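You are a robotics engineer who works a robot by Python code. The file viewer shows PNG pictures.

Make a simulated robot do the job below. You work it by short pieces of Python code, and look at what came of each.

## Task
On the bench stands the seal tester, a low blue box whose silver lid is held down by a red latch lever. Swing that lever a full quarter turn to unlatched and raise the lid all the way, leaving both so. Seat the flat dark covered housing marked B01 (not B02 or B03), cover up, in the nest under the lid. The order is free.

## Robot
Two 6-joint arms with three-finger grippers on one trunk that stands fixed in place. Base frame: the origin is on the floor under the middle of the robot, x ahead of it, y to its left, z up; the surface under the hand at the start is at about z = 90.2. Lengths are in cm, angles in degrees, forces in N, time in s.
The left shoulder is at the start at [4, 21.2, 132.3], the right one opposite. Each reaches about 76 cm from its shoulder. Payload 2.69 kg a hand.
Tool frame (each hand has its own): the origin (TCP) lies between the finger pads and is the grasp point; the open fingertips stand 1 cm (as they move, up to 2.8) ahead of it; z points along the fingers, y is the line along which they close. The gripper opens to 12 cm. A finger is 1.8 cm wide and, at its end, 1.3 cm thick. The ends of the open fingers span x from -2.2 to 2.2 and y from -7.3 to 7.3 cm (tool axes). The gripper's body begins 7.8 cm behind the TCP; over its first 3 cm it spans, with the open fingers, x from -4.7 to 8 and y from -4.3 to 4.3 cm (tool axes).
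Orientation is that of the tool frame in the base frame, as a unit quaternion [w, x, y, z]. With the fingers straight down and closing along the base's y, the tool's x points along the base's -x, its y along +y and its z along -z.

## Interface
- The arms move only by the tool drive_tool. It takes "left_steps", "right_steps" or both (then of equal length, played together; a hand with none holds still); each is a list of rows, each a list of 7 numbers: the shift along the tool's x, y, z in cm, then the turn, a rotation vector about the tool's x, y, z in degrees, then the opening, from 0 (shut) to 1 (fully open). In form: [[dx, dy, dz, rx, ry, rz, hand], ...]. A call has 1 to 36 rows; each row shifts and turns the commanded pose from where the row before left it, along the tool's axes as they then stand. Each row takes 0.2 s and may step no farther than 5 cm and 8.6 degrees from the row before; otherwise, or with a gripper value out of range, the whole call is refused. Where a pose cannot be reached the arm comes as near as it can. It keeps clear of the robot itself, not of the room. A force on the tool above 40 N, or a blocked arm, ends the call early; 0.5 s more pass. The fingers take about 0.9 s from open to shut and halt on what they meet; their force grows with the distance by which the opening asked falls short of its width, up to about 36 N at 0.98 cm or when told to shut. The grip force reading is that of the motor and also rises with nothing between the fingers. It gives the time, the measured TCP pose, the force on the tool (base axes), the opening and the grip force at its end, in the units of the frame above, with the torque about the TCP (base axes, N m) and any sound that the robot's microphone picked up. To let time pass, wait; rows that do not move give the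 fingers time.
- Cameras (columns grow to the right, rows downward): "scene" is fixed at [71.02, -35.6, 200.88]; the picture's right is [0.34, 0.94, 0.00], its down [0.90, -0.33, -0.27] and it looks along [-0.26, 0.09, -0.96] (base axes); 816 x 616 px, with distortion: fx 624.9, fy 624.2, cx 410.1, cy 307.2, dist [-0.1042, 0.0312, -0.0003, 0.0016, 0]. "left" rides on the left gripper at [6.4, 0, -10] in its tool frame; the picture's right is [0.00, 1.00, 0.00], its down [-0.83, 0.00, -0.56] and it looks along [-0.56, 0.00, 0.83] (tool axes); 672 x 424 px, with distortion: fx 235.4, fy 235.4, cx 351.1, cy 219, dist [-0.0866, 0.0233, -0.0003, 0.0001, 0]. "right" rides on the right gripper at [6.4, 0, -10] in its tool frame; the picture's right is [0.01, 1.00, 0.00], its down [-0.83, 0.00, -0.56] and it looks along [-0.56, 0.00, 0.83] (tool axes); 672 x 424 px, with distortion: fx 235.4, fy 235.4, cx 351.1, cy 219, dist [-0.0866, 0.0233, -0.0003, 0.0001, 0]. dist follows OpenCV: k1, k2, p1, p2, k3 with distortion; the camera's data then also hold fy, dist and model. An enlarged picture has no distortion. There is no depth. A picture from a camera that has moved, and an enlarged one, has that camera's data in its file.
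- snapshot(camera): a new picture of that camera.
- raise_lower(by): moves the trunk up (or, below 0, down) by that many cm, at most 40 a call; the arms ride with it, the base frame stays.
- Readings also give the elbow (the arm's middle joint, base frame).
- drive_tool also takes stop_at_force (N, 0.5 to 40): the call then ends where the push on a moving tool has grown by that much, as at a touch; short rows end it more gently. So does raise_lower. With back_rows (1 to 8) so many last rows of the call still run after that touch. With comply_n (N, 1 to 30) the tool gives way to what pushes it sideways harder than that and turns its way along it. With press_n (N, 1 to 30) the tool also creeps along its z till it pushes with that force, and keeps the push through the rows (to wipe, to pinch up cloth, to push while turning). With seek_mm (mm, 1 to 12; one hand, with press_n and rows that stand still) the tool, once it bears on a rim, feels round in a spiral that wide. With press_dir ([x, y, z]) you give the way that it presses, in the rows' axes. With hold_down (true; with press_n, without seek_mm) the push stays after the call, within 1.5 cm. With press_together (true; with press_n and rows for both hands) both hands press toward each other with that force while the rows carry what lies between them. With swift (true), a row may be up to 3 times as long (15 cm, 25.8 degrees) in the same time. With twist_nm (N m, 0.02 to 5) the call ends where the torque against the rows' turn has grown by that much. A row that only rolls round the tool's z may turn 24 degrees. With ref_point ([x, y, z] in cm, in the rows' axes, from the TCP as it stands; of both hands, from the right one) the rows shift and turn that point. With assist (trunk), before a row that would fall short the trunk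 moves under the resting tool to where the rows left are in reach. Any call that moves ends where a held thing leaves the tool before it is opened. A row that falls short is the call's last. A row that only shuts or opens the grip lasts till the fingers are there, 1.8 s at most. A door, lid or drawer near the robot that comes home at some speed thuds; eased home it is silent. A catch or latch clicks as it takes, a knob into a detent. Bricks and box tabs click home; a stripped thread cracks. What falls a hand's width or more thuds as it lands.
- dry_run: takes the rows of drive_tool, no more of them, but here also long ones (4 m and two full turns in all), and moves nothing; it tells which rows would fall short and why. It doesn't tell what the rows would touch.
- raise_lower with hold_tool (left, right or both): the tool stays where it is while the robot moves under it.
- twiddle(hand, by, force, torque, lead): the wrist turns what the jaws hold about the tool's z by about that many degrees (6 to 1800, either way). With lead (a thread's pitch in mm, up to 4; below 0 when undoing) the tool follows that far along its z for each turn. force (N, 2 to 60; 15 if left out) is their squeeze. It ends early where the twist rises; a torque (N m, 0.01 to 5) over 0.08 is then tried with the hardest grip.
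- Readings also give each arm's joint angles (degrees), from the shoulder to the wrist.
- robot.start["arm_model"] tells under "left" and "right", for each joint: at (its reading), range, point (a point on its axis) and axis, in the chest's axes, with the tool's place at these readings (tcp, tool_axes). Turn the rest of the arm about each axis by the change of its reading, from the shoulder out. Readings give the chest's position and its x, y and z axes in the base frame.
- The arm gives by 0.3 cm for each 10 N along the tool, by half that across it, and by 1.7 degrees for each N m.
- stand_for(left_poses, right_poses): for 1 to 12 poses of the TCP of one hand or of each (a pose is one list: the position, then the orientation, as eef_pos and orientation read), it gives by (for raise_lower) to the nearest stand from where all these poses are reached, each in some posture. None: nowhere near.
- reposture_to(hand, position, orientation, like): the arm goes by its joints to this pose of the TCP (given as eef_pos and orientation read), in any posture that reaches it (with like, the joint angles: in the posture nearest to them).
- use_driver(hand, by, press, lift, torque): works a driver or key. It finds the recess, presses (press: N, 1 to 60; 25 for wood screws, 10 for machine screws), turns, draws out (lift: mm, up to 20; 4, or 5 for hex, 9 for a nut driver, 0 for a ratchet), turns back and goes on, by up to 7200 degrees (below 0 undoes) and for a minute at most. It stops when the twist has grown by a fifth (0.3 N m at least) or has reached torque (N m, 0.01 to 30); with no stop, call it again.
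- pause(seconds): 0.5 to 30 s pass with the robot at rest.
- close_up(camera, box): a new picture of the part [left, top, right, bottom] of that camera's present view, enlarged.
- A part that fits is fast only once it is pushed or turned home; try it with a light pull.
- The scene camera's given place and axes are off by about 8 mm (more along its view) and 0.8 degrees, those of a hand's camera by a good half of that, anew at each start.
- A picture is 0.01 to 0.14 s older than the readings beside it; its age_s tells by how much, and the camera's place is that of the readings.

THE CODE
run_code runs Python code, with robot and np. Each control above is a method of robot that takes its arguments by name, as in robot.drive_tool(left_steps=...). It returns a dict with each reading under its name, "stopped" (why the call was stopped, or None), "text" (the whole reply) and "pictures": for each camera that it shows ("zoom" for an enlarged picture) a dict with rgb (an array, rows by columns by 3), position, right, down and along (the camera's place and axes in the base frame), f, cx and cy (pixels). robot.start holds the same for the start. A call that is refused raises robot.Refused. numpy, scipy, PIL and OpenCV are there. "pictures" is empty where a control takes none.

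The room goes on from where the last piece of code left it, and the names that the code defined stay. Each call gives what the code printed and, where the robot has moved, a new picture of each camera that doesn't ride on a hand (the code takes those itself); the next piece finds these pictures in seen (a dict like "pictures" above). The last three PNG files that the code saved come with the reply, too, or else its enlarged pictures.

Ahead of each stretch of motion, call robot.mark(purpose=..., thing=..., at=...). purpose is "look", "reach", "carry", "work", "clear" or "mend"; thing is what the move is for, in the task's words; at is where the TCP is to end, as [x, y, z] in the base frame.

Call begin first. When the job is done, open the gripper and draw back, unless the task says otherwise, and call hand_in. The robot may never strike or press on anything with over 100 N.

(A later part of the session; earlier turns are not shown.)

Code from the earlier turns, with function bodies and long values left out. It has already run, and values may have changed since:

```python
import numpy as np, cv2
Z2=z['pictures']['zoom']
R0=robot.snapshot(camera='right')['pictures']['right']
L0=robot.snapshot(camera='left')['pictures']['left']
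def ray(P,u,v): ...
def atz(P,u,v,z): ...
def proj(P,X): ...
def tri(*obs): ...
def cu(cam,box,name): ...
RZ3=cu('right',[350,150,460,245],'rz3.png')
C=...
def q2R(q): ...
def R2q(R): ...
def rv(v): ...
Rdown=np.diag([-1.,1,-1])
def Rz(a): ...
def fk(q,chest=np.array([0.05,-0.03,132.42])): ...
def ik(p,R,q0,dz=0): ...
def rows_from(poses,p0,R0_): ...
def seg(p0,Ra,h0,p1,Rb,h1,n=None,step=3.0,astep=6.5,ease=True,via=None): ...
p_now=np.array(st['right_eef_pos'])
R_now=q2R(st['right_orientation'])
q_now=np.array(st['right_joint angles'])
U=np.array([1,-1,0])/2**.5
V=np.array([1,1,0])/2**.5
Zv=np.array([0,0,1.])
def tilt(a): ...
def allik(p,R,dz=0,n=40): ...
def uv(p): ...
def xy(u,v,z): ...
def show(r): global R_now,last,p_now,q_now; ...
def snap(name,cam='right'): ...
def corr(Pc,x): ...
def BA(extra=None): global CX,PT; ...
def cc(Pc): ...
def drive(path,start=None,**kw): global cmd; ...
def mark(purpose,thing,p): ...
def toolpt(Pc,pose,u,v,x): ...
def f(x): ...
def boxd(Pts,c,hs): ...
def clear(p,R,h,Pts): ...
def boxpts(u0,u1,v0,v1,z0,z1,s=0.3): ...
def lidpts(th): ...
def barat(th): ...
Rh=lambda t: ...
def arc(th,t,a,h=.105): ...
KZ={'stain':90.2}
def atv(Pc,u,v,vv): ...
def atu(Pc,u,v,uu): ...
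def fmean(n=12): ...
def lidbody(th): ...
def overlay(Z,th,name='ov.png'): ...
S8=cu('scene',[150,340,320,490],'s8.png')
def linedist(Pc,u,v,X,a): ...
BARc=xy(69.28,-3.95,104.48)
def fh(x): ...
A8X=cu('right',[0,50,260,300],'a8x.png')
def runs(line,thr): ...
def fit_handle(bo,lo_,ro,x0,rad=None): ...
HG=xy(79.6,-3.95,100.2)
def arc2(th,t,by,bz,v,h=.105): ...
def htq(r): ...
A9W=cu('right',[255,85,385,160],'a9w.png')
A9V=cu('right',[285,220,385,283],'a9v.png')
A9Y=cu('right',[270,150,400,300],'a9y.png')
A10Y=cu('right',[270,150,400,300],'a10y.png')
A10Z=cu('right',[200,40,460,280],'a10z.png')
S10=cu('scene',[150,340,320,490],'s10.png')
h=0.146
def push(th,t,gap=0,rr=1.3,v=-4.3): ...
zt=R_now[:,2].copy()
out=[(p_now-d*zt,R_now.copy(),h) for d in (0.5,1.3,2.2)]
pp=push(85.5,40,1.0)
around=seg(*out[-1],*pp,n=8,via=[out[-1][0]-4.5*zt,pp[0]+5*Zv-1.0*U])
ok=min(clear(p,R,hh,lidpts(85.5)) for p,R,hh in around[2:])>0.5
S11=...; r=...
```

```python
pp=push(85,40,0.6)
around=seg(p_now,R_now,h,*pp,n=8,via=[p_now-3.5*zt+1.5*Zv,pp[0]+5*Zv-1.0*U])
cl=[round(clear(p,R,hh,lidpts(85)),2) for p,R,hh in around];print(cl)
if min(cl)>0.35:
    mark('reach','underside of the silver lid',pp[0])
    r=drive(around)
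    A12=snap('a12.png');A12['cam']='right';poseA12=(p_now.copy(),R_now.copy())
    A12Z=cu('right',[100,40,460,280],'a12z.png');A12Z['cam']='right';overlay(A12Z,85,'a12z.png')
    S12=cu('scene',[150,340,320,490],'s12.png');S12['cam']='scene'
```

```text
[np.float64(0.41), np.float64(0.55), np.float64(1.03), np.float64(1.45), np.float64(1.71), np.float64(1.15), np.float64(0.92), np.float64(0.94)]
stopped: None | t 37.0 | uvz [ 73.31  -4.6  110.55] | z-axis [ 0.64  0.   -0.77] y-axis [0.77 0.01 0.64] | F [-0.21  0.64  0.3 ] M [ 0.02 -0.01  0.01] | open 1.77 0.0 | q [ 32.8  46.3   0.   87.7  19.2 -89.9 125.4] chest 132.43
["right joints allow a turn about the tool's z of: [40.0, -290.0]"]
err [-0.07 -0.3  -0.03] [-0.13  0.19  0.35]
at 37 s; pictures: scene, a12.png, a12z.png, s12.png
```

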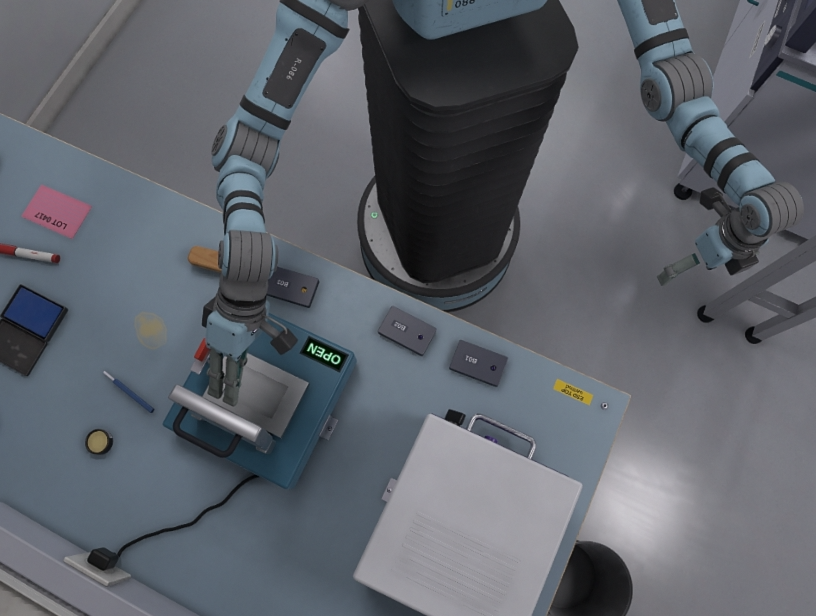

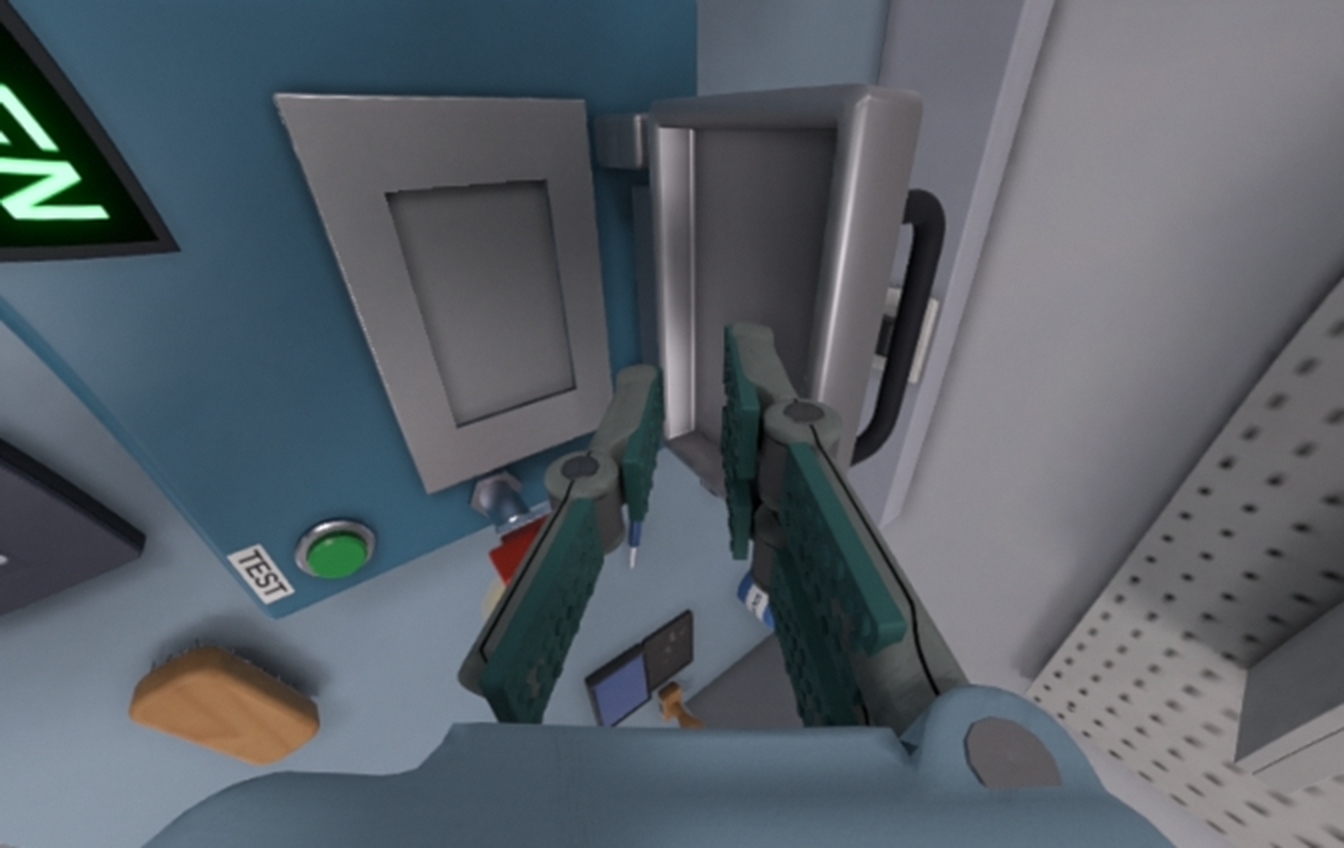

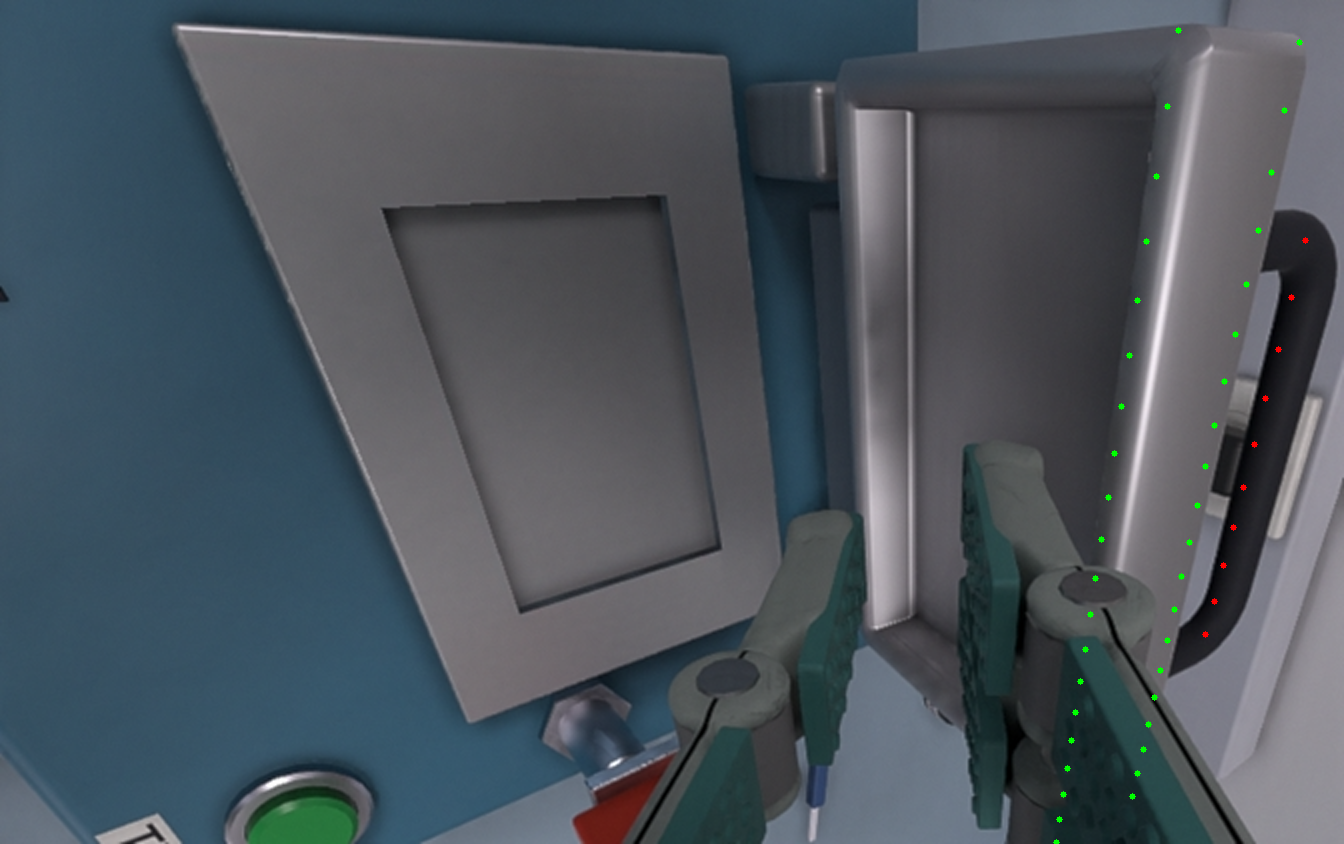

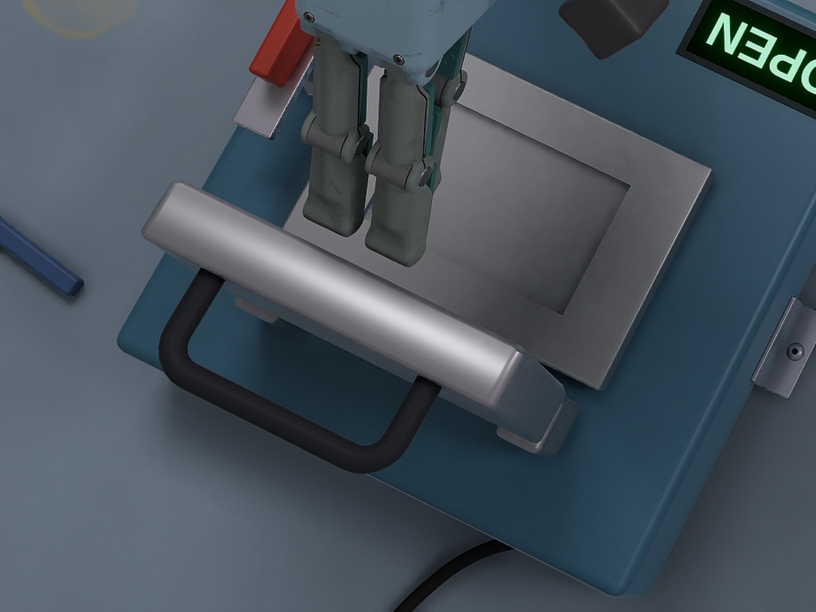

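```python
def push2(th,t,v=-4.5):
    R=Rh(t);K=rv(V*th)@(xy(68.75,v,98.8)-HG)+HG
    return (K-R@np.array([0,2.15,1.1]),R,h)
pd=[push2(t,40) for t in [85,88,91,94,96,98,100,102,104,106,108,110,112,114,116,118,120,122]]
print(robot.dry_run(right_steps=rows_from(pd,p_now,R_now))['text'])
mark('work','silver lid',push2(105,40)[0])
r=drive(pd,stop_at_force=8);print(htq(r))
K=uv(p_now+R_now@np.array([0,2.15,1.1])-HG);K0=uv(xy(68.75,0,98.8)-HG)
th_est=np.degrees(np.arctan2(K[2],-K[0])-np.arctan2(K0[2],-K0[0]));print(th_est)
A13=snap('a13.png');A13['cam']='right';poseA13=(p_now.copy(),R_now.copy())
A13Z=cu('right',[100,40,460,280],'a13z.png');A13Z['cam']='right';overlay(A13Z,th_est,'a13z.png')
S13=cu('scene',[150,340,320,490],'s13.png');S13['cam']='scene'
```

```text
every row is in reach
stopped: stopped in row 14 (right hand): the force on the tool changed by as much as was asked; the commanded pose now lies on the row's line, as far along as the tool got | t 40.8 | uvz [ 79.13  -4.25 110.49] | z-axis [ 0.64 -0.   -0.77] y-axis [ 0.77 -0.    0.64] | F [-3.32 -0.64 -3.7 ] M [0.01 0.06 0.06] | open 1.73 0.1 | q [ 47.   41.    0.   63.7  12.8 -78.9 114.1] chest 132.24
["right joints allow a turn about the tool's z of: [50.0, -280.0]", "stopped in row 14 (right hand): the force on the tool changed by as much as was asked; the commanded pose now lies on the row's line, as far along as the tool got"]
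err [-2.68  0.25  0.89] [-0.03  0.06 -0.09]
-0.30271367443462344
107.23537745351584
at 41 s; pictures: scene, a13.png, a13z.png, s13.png
```

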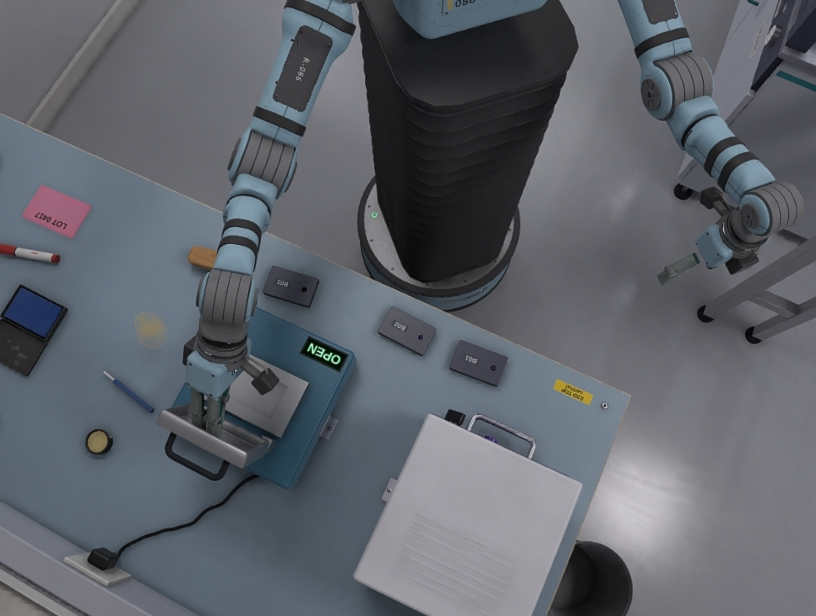

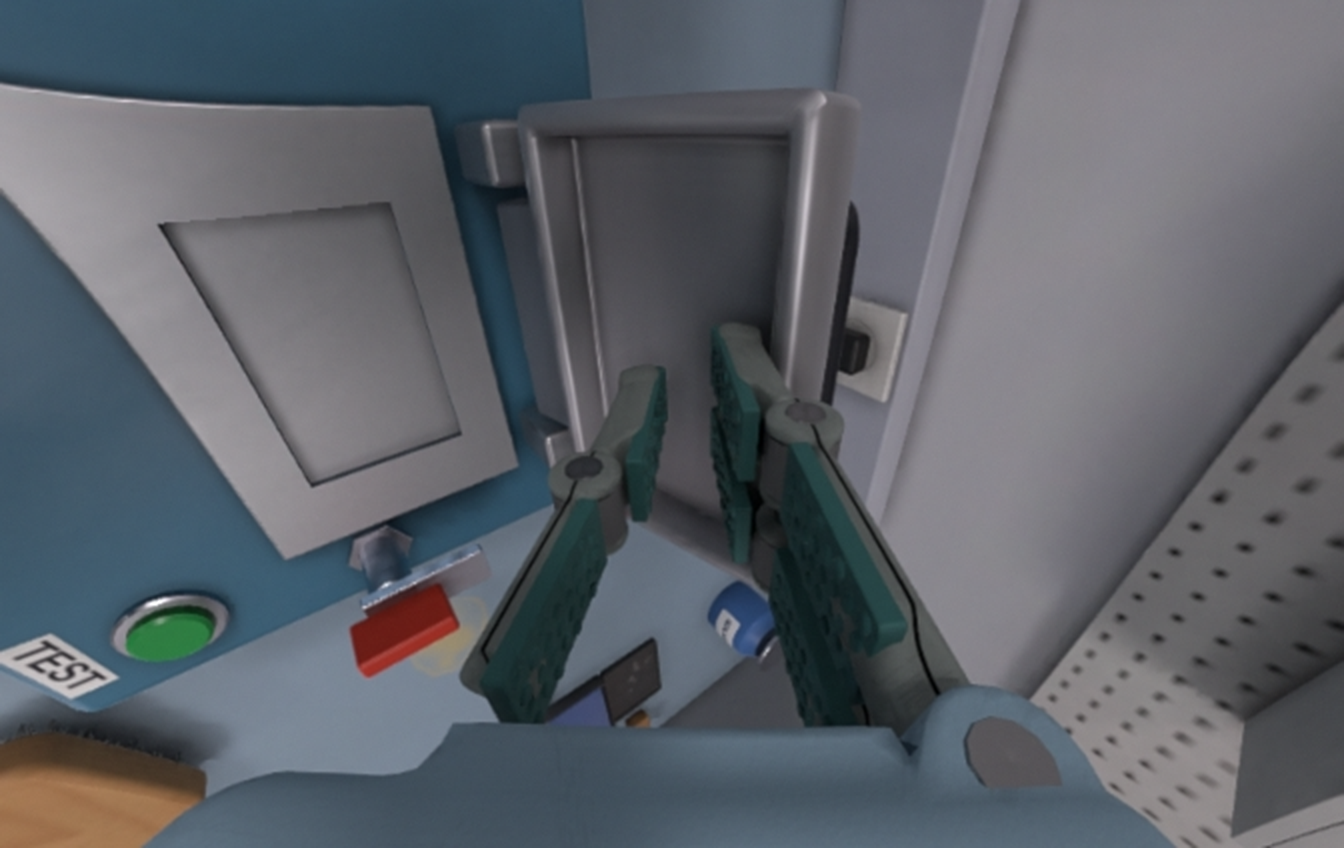

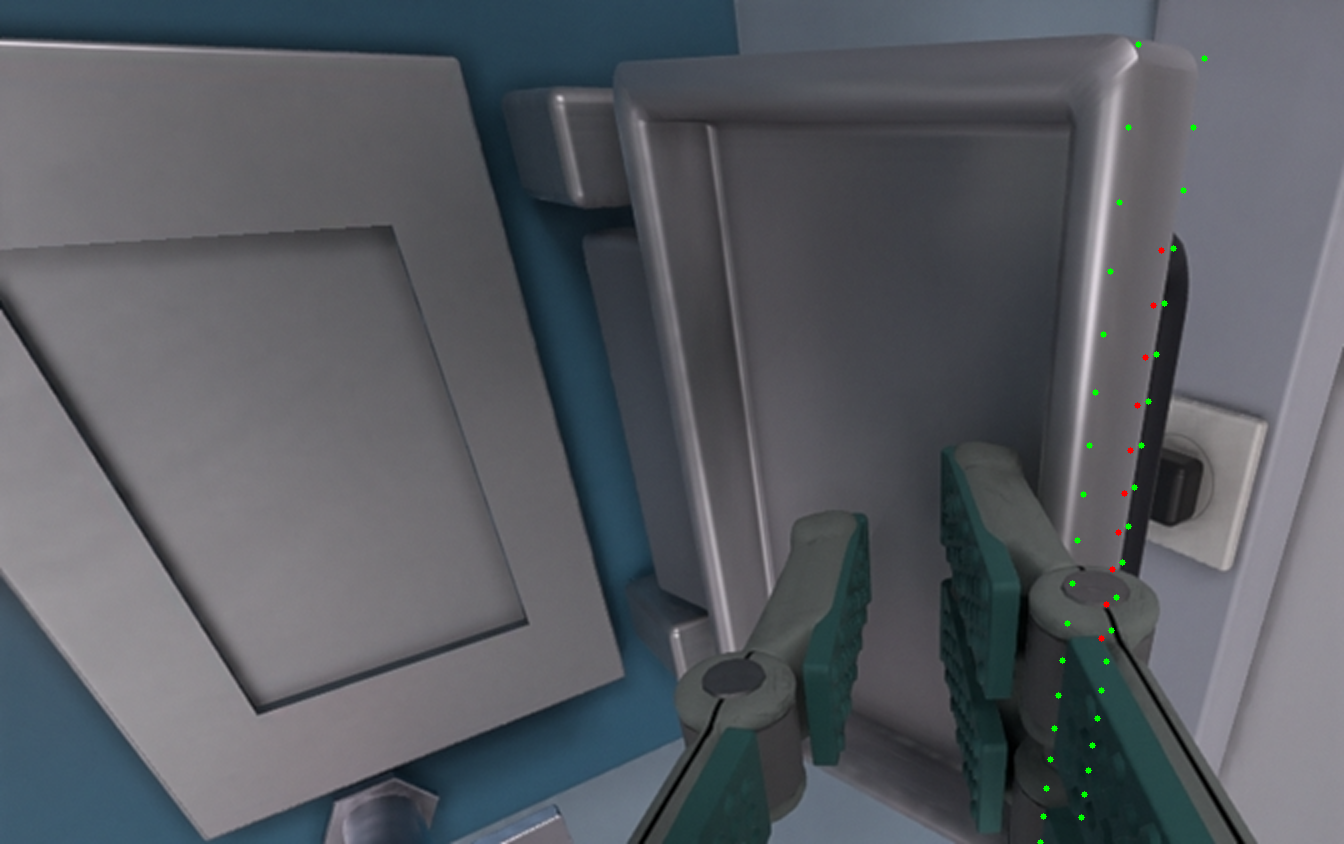

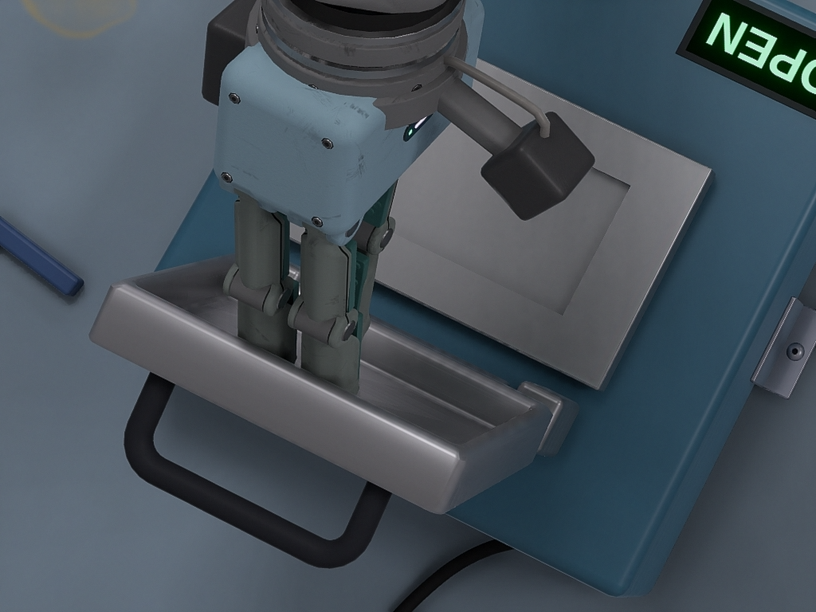

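```python
from scipy.optimize import brentq
def lidangle(Z,pts):
    Hc=xy(79.73,-3.95,100.28)
    return [round(brentq(lambda t:linedist(Z,u,v,rv(V*t)@(BARc-Hc)+Hc,V),60,130),1) for u,v in pts]
print(lidangle(S8,[(320,457)]),lidangle(S12,[(230,402),(320,445)]),lidangle(S13,[(190,492),(290,540)]))
print(uv(tri((cc(S13),458,456),(cc(A13Z),567,26))[0]),uv(tri((cc(S12),516,349),(cc(A12Z),603,24))[0]))
C['nFL']=[(S12,630,185),(A12Z,191.5,104),(A8X,35,117),(A13,79.5,112.3)]
C['nBL']=[(S12,562.5,313),(A12Z,332.5,97.5),(A8X,255,104),(A13Z,196.5,112.5)]
C['nFR']=[(S11,431,90),(A12Z,259.5,306.5),(A8X,199,332),(A13Z,128.5,357)]
C['nBR']=[(S11,361.5,216),(A12Z,360.5,274.5),(A8X,340,292.5),(A13Z,264,312)]
C['plateFL']+=[(S12,711,169),(A12Z,88,13)]
CXold=CX.copy()
BA()
for k in ['nFL','nBL','nFR','nBR','plateFL','B01lens','B03hole','stain']: print(k,uv(PT[k]))
for n,a in dict(a=(479,251),b=(712,339),c=(662,479),d=(425,391)).items(): print(n,uv(atz(cc(Z2),*a,91.8)))
print('floor corner',uv(atv(A13Z,130,353,-8.8)),uv(atv(A13Z,128.5,357,-8.8)),uv(atv(A8X,202,326.5,-8.8)),uv(atv(A8X,199,332,-8.8)))
SB=cu('scene',[435,325,525,400],'sb.png');SB['cam']='scene'
LB=cu('left',[0,100,130,230],'lb.png');LB['cam']='left'
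SU=cu('scene',[380,330,600,500],'su.png');SU['cam']='scene'
```

```text
[89.6] [87.9, 87.6] [109.1, 108.4]
[ 81.64   3.13 111.75] [ 77.54   3.11 111.74]
cams [[ 0.54  0.29  0.12  0.04 -0.02 -0.11]
 [ 0.31 -0.19 -0.45  0.3  -0.17 -0.08]
 [ 0.03  0.19  0.16 -0.11  0.09 -0.14]] rms 0.7891390590943421 2.8903094465863117
nFL [69.82  0.86 99.03]
nBL [75.61  0.87 98.94]
nFR [69.84 -8.46 99.  ]
nBR [75.65 -8.52 98.83]
plateFL [67.81  3.53 98.48]
B01lens [50.96 30.36 91.75]
B03hole [52.4  -6.71 91.8 ]
stain [ 71.43 -29.6   90.08]
a [48.66 22.92 91.8 ]
b [48.03 32.1  91.8 ]
c [53.62 32.46 91.8 ]
d [54.35 23.27 91.8 ]
floor corner [69.88 -8.8  97.86] [69.81 -8.8  98.17] [69.64 -8.8  97.96] [69.58 -8.8  98.42]
at 41 s; pictures: sb.png, lb.png, su.png
```

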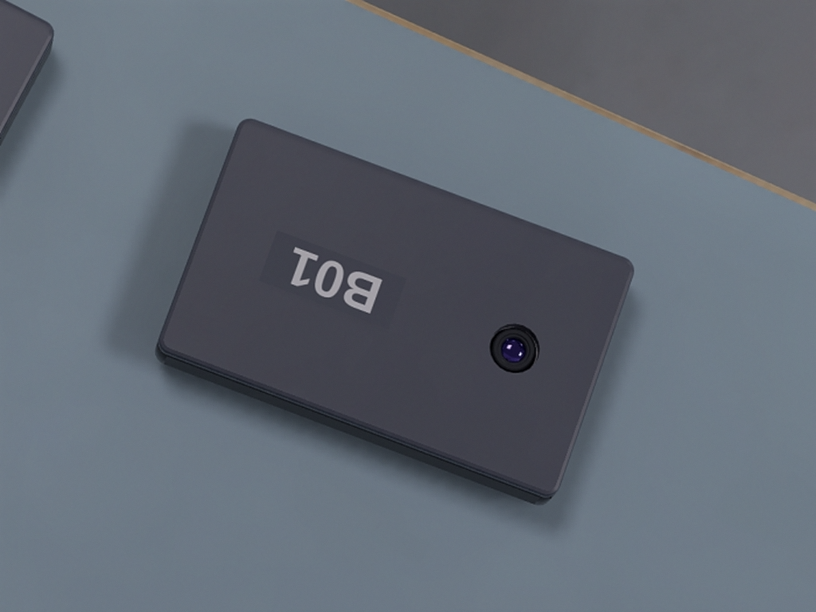

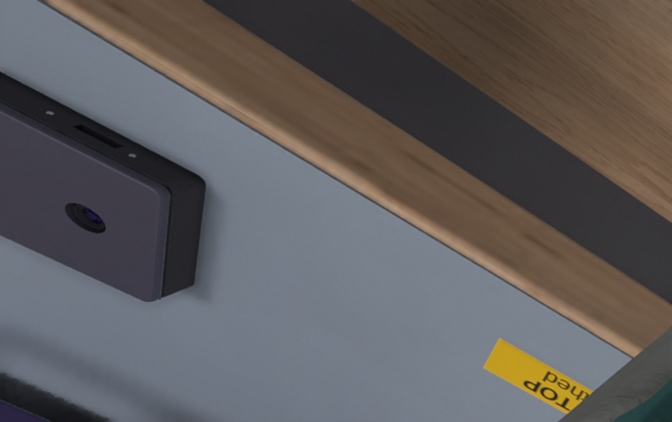

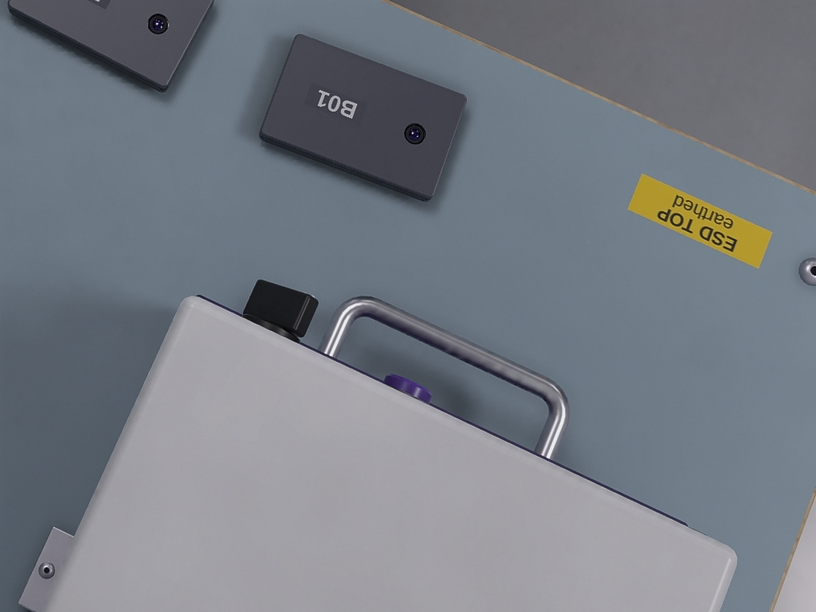

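```python
pe=[(rv(V*a)@(p_now+R_now@np.array([0,2.15,1.1])-HG)+HG-R_now@np.array([0,2.15,1.1]),R_now.copy(),h) for a in (1,2,3,4)]
mark('work','silver lid',pe[-1][0])
r=drive(pe,stop_at_force=7);print(htq(r))
S14=cu('scene',[150,340,320,490],'s14.png');S14['cam']='scene'
for Z in (S13,S14):
    g_=Z['rgb'].astype(float).mean(2);print([runs(g_[430:600,x],60) for x in (200,250,290)])
A14Z=cu('right',[100,40,460,280],'a14z.png');A14Z['cam']='right'
```

```text
stopped: stopped in row 4 (right hand): the force on the tool changed by as much as was asked; the commanded pose now lies on the row's line, as far along as the tool got | t 42.4 | uvz [ 79.38  -4.3  110.56] | z-axis [ 0.64 -0.   -0.76] y-axis [ 0.76 -0.    0.64] | F [-6.01 -1.77  0.2 ] M [ 0.04 -0.06  0.02] | open 1.73 0.1 | q [ 48.1  40.7   0.   61.7  12.3 -78.  113.3] chest 132.3
["right joints allow a turn about the tool's z of: [50.0, -280.0]", "stopped in row 4 (right hand): the force on the tool changed by as much as was asked; the commanded pose now lies on the row's line, as far along as the tool got"]
err [-0.5  -0.05  0.23] [-0.06 -0.14  0.02]
-0.6788063885198011
[[(46, 78)], [(0, 19), (72, 104)], [(12, 38), (92, 124)]]
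[[(46, 78)], [(0, 19), (72, 104)], [(12, 38), (92, 124)]]
at 42 s; pictures: scene, s14.png, a14z.png
```

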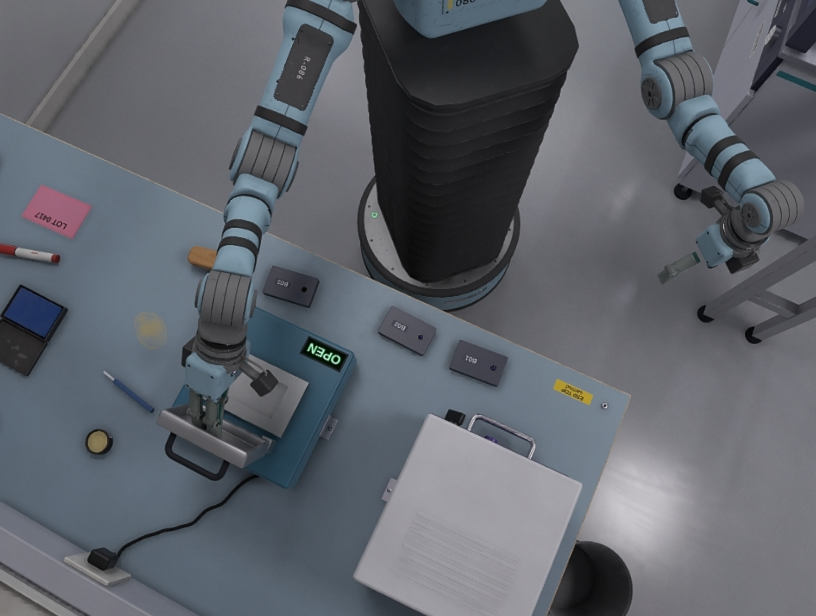

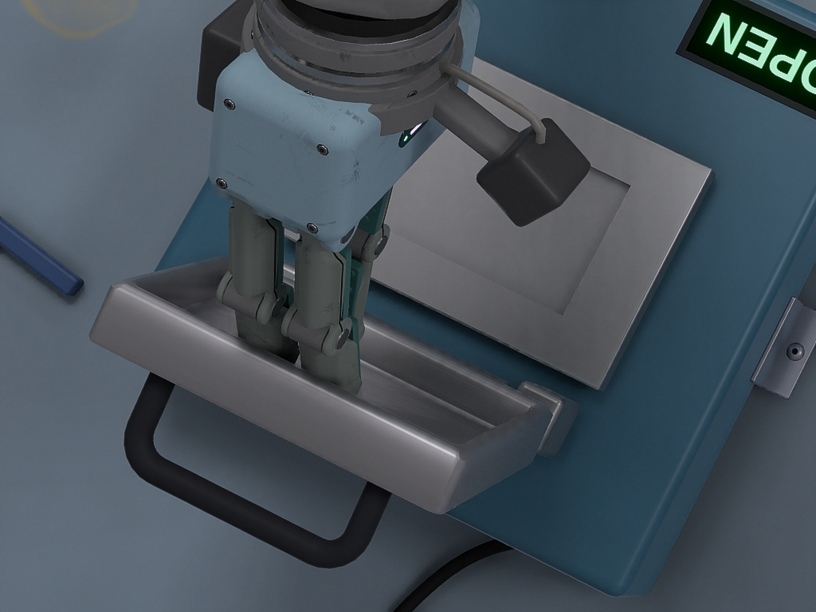

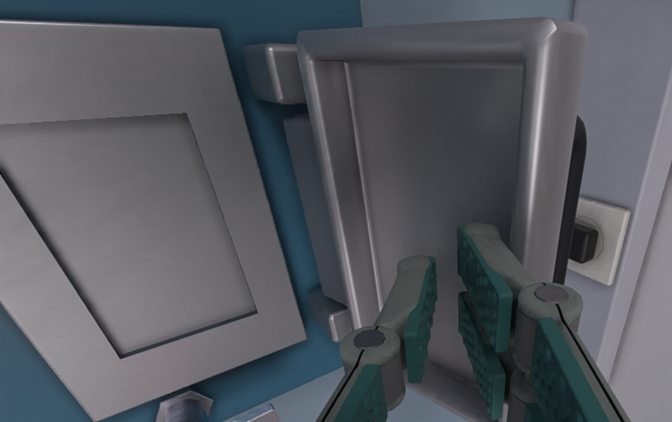

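```python
for k in ['nFL','nBL','nFR','nBR']: del C[k]
C['plateFL']=C['plateFL'][:3]
C['B01lens']=[(SB,514.5,348),(RZ3,427,347),(LB,85.5,218)]
C['tag1']=[(SU,641,173),(LB,500,338)];C['tag2']=[(SU,628,209),(LB,483,369)];KZ.update(tag1=90.22,tag2=90.22)
BA()
for k in ['B01lens','tag1','tag2']: print(k,uv(PT[k]))
print('top/cover/bottom',[uv(atv(LB,*a,32.3)) for a in [(153,300),(160,298),(194,285)]])
print('UV corner',uv(tri((cc(SU),190,297),(cc(R0),371,292))[0]),uv(tri((cc(SU),736,552),(cc(R0),435.5,333))[0]),'knob',uv(tri((cc(SU),288,290),(cc(R0),386,275))[0]),'handle',uv(tri((cc(SU),555,398),(cc(L0),93,278))[0]))
Bc=[atz(cc(SB),*a,91.9) for a in [(241,114),(637,263),(555,496),(156,347)]]
print([uv(b) for b in Bc]);Bcen=np.mean(Bc,0);ax=(Bc[1]-Bc[0]+Bc[2]-Bc[3])/2;Byaw=np.degrees(np.arctan2(ax[1],ax[0]))-45;print(uv(Bcen),np.linalg.norm(ax),Byaw)
Rn=lambda t,yaw=0:Rz(yaw)@tilt(t)@Rz(-45)@Rdown
qq=np.array([55,39,0,40,15,-90,15.])
for t in (6,7,8,9,10):
    R=Rn(t);p=xy(72.75,-4,98.9)-1.6*R[:,2];print(t,ik(p,R,qq),ik(p,R,qq,-6))
for p in [(51,27.7,93),(51,27.7,100),(53,18,103),(58,10,103),(64,2,103),(70,-3,103)]: print(p,ik(xy(*p),Rn(8),qq))
```

```text
cams [[ 0.44  0.52 -0.09  0.12  0.04  0.06]
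 [ 0.36 -0.15 -0.47  0.32 -0.26  0.02]
 [ 0.17  0.2   0.16 -0.13  0.15 -0.08]] rms 0.6778818403574359 2.6747673390355504
B01lens [51.07 30.47 91.64]
tag1 [47.73 41.71 90.19]
tag2 [49.73 41.76 90.25]
top/cover/bottom [array([53.97, 32.3 , 91.22]), array([54.02, 32.3 , 90.99]), array([54.05, 32.3 , 89.83])]
UV corner [ 65.28  23.73 107.57] [ 65.06  48.43 107.02] knob [ 62.8   27.24 102.06] handle [60.62 41.25 94.9 ]
[array([48.86, 22.95, 91.9 ]), array([48.24, 32.16, 91.9 ]), array([53.73, 32.52, 91.9 ]), array([54.41, 23.37, 91.9 ])]
[51.31 27.75 91.9 ] 9.201580813706324 4.031303893596331
6 (array([ 70.09,  35.58,   0.  ,  12.  ,  10.37, -79.06,  10.33]), np.float64(0.3490074619632672)) (array([ 71.37,  36.75,   0.  ,  23.76,   9.96, -92.62,  11.26]), np.float64(1.0853525039397353e-10))
7 (array([ 70.03,  35.5 ,   0.  ,  12.  ,  10.2 , -78.57,  10.44]), np.float64(0.08128281668409965)) (array([ 67.57,  37.16,   0.  ,  30.37,  12.06, -95.02,  12.6 ]), np.float64(1.169478687144907e-10))
8 (array([ 63.51,  35.94,   0.  ,  23.55,  13.45, -83.73,  12.5 ]), np.float64(2.2343410123673354e-12)) (array([ 64.78,  37.51,   0.  ,  35.16,  13.56, -96.42,  13.76]), np.float64(6.385856401050798e-14))
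9 (array([ 59.77,  36.3 ,   0.  ,  30.01,  15.22, -85.92,  14.04]), np.float64(1.0494187248522462e-13)) (array([ 62.45,  37.84,   0.  ,  39.11,  14.78, -97.34,  14.83]), np.float64(7.644993927026458e-11))
10 (array([ 57.01,  36.61,   0.  ,  34.68,  16.43, -87.14,  15.32]), np.float64(3.9433105411158837e-13)) (array([ 60.4 ,  38.15,   0.  ,  42.54,  15.81, -97.98,  15.86]), np.float64(9.442485694583088e-14))
(51, 27.7, 93) (array([ 57.55,  -7.72,   0.  ,  28.31, -10.49, -81.21,  52.5 ]), np.float64(6.301430990545624e-13))
(51, 27.7, 100) (array([ 56.65,  -8.37,   0.  ,  46.88, -10.99, -98.67,  49.65]), np.float64(2.523149690133683e-14))
(53, 18, 103) (array([  45.23,    1.94,    0.  ,   76.66,   -4.89, -115.  ,   41.33]), np.float64(1.1892268209400236))
(58, 10, 103) (array([  41.47,   17.86,    0.  ,   80.79,   10.53, -115.  ,   38.99]), np.float64(1.2379866458239612))
(64, 2, 103) (array([  42.08,   31.93,    0.  ,   73.8 ,   21.41, -111.3 ,   33.32]), np.float64(5.443349556037312e-12))
(70, -3, 103) (array([ 51.78,  37.27,   0.  ,  50.67,  20.15, -99.74,  20.63]), np.float64(3.91889932549821e-12))
at 42 s; pictures: none, as the robot has not moved
```

```python
TB=8.5
RB=Rn(TB,Byaw);Bc0=xy(51.3,27.78,91.0)
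preB=Bc0-6.0*RB[:,2]
n=18
pth=seg(p_now,R_now,h,preB,RB,.92,n=n,via=[xy(62,-5,118),xy(49,10,106)])
poses=[]
for i,(p,_,_) in enumerate(pth):
    s_=np.clip((i-0.5)/(n-1.5),0,1);s2=0.5*s_+0.5*(3*s_*s_-2*s_**3)
    t=np.interp(i+1,[0,8,12,n],[40,37,28,TB]);yaw=-135+90*s2
    poses.append((p,Rz(Byaw*s2)@tilt(t)@Rz(yaw)@Rdown,float(np.interp(i,[2,12],[h,.92]))))
poses=[(p_now+0.35*(poses[0][0]-p_now),R_now.copy(),h)]+poses
q=q_now;obst=np.vstack([lidpts(107),boxpts(59,85,-16.5,8.5,97,98.5,1),boxpts(60,90,23,49,91,108,1.5)])
good=True
for p,R,hh in poses:
    q,e=ik(p,R,q);c_=clear(p,R,hh,obst);print(uv(p),q,round(e,2),round(c_,1))
rows=np.array(rows_from(poses,p_now,R_now));print(np.linalg.norm(rows[:,:3],axis=1).max(),np.linalg.norm(rows[:,3:6],axis=1).max())
dr=robot.dry_run(right_steps=rows.tolist())['text'];print(dr)
```

```text
[ 78.8   -4.31 110.79] [ 45.67  41.56   0.    66.4   13.44 -80.29 115.05] 0.0 -0.3
[ 77.71  -4.32 111.22] [ 43.81  42.45   0.    70.87  14.76 -83.51 116.55] 0.0 0.6
[ 75.66  -4.21 111.88] [ 40.27  43.94   0.    78.97  16.82 -88.61 118.38] 0.0 2.7
[ 73.31  -3.89 112.44] [ 36.85  45.24   0.    87.15  18.76 -93.66 118.48] 0.0 5.1
[ 70.75  -3.3  112.8 ] [ 33.85  45.84   0.    95.04  20.07 -98.63 117.87] 0.0 7.3
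[ 68.06  -2.39 112.88] [  31.5    45.14    0.    102.33   20.15 -103.61  116.06] 0.0 9.5
[ 65.35  -1.12 112.64] [  29.93   42.49    0.    108.75   18.28 -108.66  112.38] 0.0 9.9
[ 62.68   0.51 112.05] [  29.01   37.49    0.    113.98   13.82 -113.52  106.16] 0.0 9.1
[ 60.16   2.5  111.14] [  26.98   31.59    0.    118.04    8.19 -115.     98.53] 0.6 8.1
[ 57.85   4.8  109.94] [  25.78   23.84    0.    119.07    1.08 -115.     88.7 ] 1.46 7.6
[ 55.81   7.37 108.49] [  26.18   13.02    0.    117.6   -10.64 -115.     76.06] 1.63 7.6
[ 54.08  10.14 106.88] [  27.54    4.68    0.    114.17  -18.34 -115.     66.04] 1.13 7.5
[ 52.69  13.02 105.18] [  29.51   -0.72    0.    109.07  -21.59 -115.     59.11] 0.28 5.6
[ 51.65  15.93 103.47] [  31.66   -4.57    0.    101.92  -22.66 -113.32   54.52] 0.0 4.0
[ 50.94  18.77 101.82] [  34.18   -7.26    0.     93.38  -22.5  -110.4    51.43] 0.0 5.0
[ 50.51  21.46 100.3 ] [  37.59   -8.73    0.     83.58  -20.91 -107.22   49.43] 0.0 6.0
[50.33 23.9  98.95] [  41.9    -9.3     0.     72.58  -18.32 -103.6    48.08] 0.0 6.8
[50.32 26.01 97.82] [ 47.11  -9.25   0.    60.24 -15.11 -99.3   47.12] 0.0 6.6
[50.42 27.72 96.93] [ 53.45  -8.8    0.    45.96 -11.53 -93.89  46.42] 0.0 5.9
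3.6376012960549278 7.414630276386206
right hand would fall short: row 9, 10, 11 (row 9: joint 5 at its end (1 is at the shoulder); short by 1.2 cm and 2.0 degrees; another posture of the arm reaches the last pose; with assist the robot looks for a place from which the rows are in reach)
at 42 s; pictures: scene
```

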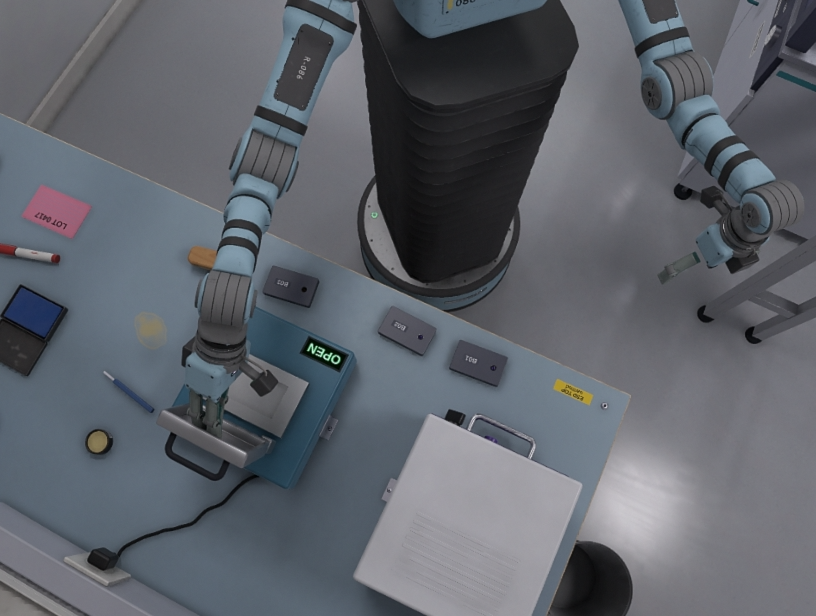

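```python
pth=seg(p_now,R_now,h,preB,RB,.92,n=n,via=[xy(64,-4,112),xy(54,12,103.5)])
poses=[]
for i,(p,_,_) in enumerate(pth):
    s_=np.clip((i-0.5)/(n-1.5),0,1);s2=0.5*s_+0.5*(3*s_*s_-2*s_**3)
    t=np.interp(i+1,[0,8,12,n],[40,34,25,TB]);yaw=-135+90*s2
    poses.append((p,Rz(Byaw*s2)@tilt(t)@Rz(yaw)@Rdown,float(np.interp(i,[2,12],[h,.92]))))
poses=[(p_now+0.35*(poses[0][0]-p_now),R_now.copy(),h)]+poses
q=q_now;cl=[];q6=[]
for p,R,hh in poses:
    q,e=ik(p,R,q);cl.append(clear(p,R,hh,obst));q6.append(q[5])
print(np.array(cl),np.array(q6))
dr=robot.dry_run(right_steps=rows_from(poses,p_now,R_now))['text'];print(dr)
if dr.startswith('every') and min(cl[3:])>2.5:
    mark('reach','housing B01',preB)
    r=drive(poses)
    A15=snap('a15.png');A15['cam']='right';poseA15=(p_now.copy(),R_now.copy())
    A15Z=cu('right',[230,90,470,250],'a15z.png');A15Z['cam']='right'
```

```text
[-0.42  0.26  1.95  3.82  5.51  7.26  6.86  5.91  4.88  3.9   3.79  3.86
  3.44  1.47  3.07  4.58  5.85  6.1   5.85] [ -79.86  -82.56  -86.69  -90.81  -94.88  -98.92 -102.91 -106.62 -109.53
 -112.09 -113.08 -112.61 -111.05 -109.17 -106.87 -104.25 -101.29  -97.9
  -93.89]
every row is in reach
at 42 s; pictures: scene
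```

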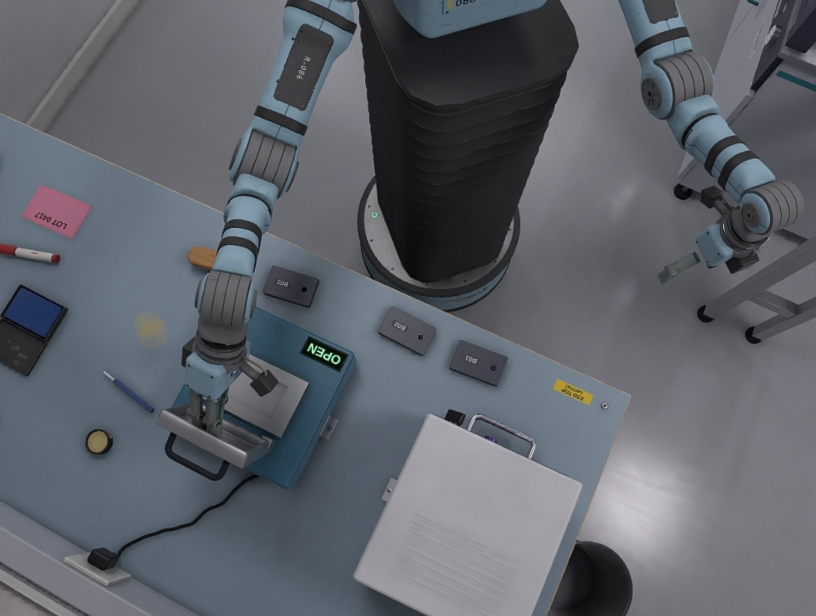

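```python
poses=[(p,R,float(np.interp(i,[8,18],[h,.92]))) for i,(p,R,_) in enumerate(poses)]
obst=np.vstack([lidpts(107),boxpts(59,85,-16.5,8.5,97,98.5,1),boxpts(64,90,23,49,91,108,1.5),boxpts(61.5,65,25,30,99,105,1),boxpts(59.8,65,29,43,93.5,96.5,1)])
cl=np.array([clear(*a,obst) for a in poses]);print(cl)
if cl[3:].min()>2.5:
    mark('reach','housing B01',preB)
    r=drive(poses)
    A15=snap('a15.png');A15['cam']='right';poseA15=(p_now.copy(),R_now.copy())
    A15Z=cu('right',[230,90,470,250],'a15z.png');A15Z['cam']='right'
```

```text
[-0.42  0.26  1.95  3.82  5.78  7.79  7.61  6.86  5.96  4.76  3.85  3.59
  4.3   5.61  4.77  4.82  5.45  6.56  7.38]
stopped: None | t 46.7 | uvz [50.9  27.87 96.92] | z-axis [ 0.15  0.01 -0.99] y-axis [-0.07  1.   -0.  ] | F [-0.14  0.57 -0.5 ] M [ 0.02  0.05 -0.03] | open 11.08 0.1 | q [ 55.8  -8.3   0.   41.5 -10.9 -92.1  47. ] chest 132.32
["right joints allow a turn about the tool's z of: [120.0, -210.0]"]
err [ 0.48  0.16 -0.01] [-0.04  0.18 -0.28]
at 47 s; pictures: scene, a15.png, a15z.png
```

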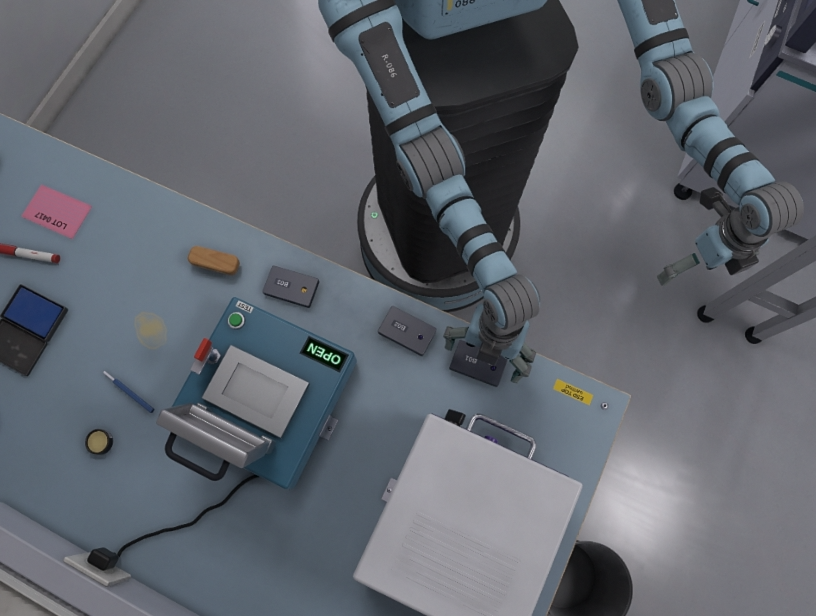

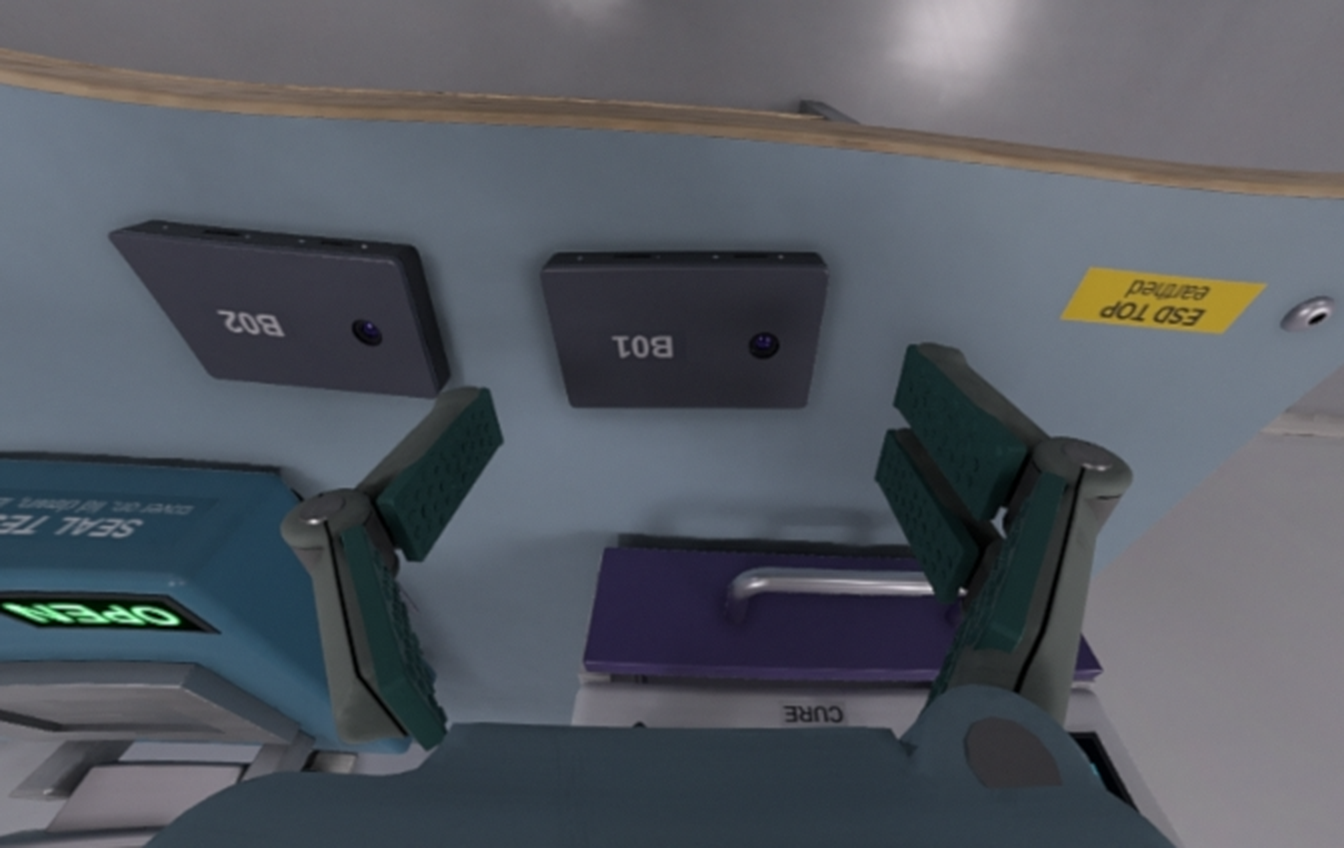

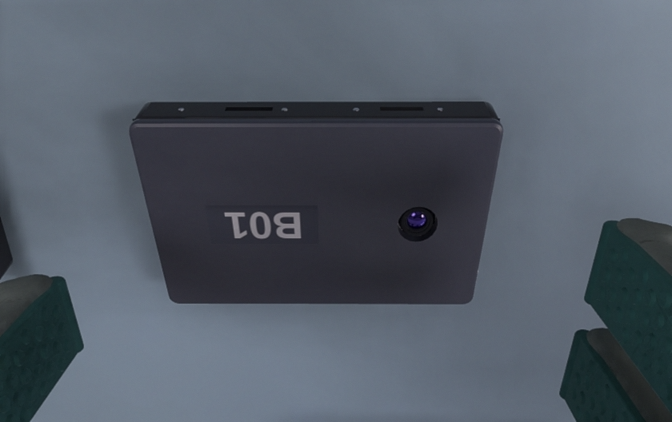

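```python
for zz in (91.6,91.75,91.9):
    Bc=[atz(cc(A15Z),*a,zz) for a in [(128,121.5),(504.5,121.5),(472,304),(170,303)]]
    ax=(Bc[1]-Bc[0]+Bc[2]-Bc[3])/2;print(zz,uv(np.mean(Bc,0)),np.linalg.norm(ax),np.linalg.norm((Bc[3]-Bc[0]+Bc[2]-Bc[1])/2),np.degrees(np.arctan2(ax[1],ax[0]))-45)
print('bottom front',uv(atz(cc(A15Z),316,102,90.2)),'top front',uv(atz(cc(A15Z),316,121.5,91.75)))
print('tag',uv(atz(cc(A15),544.5,133.3,90.22)),uv(atz(cc(A15),530,159.3,90.22)),'lens',uv(tri((cc(A15Z),418,224),(cc(SB),514.5,348),(cc(RZ3),427,347))[0]))
for n_,a in dict(t1=(65,278,.9),t2=(84,351,-.9),f1=(604,222,2.2),f1b=(584,301,.4),f2=(576,331,-.4),f2b=(559,396,-2.2)).items(): print(n_,toolpt(A15Z,poseA15,*a))
S15=cu('scene',[150,330,330,490],'s15.png');S15['cam']='scene'
SN=cu('scene',[200,340,315,440],'sn.png');SN['cam']='scene'
```

```text
91.6 [51.41 27.57 91.6 ] 9.327216966280794 5.688150489124519 3.923663947610841
91.75 [51.32 27.57 91.75] 9.231292451117401 5.629651466337954 3.923663947610862
91.9 [51.24 27.57 91.9 ] 9.135367935954012 5.571152443551397 3.923663947610855
bottom front [48.61 27.34 90.2 ] top front [48.51 27.39 91.75]
tag [47.85 41.71 90.22] [49.91 41.78 90.22] lens [51.1  30.38 91.78]
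t1 [ 0.9  -5.46  0.77]
t2 [-0.9  -5.46  0.71]
f1 [2.2  5.45 0.71]
f1b [0.4  5.49 0.76]
f2 [-0.4   5.52  0.83]
f2b [-2.2   5.49  0.79]
at 47 s; pictures: s15.png, sn.png
```

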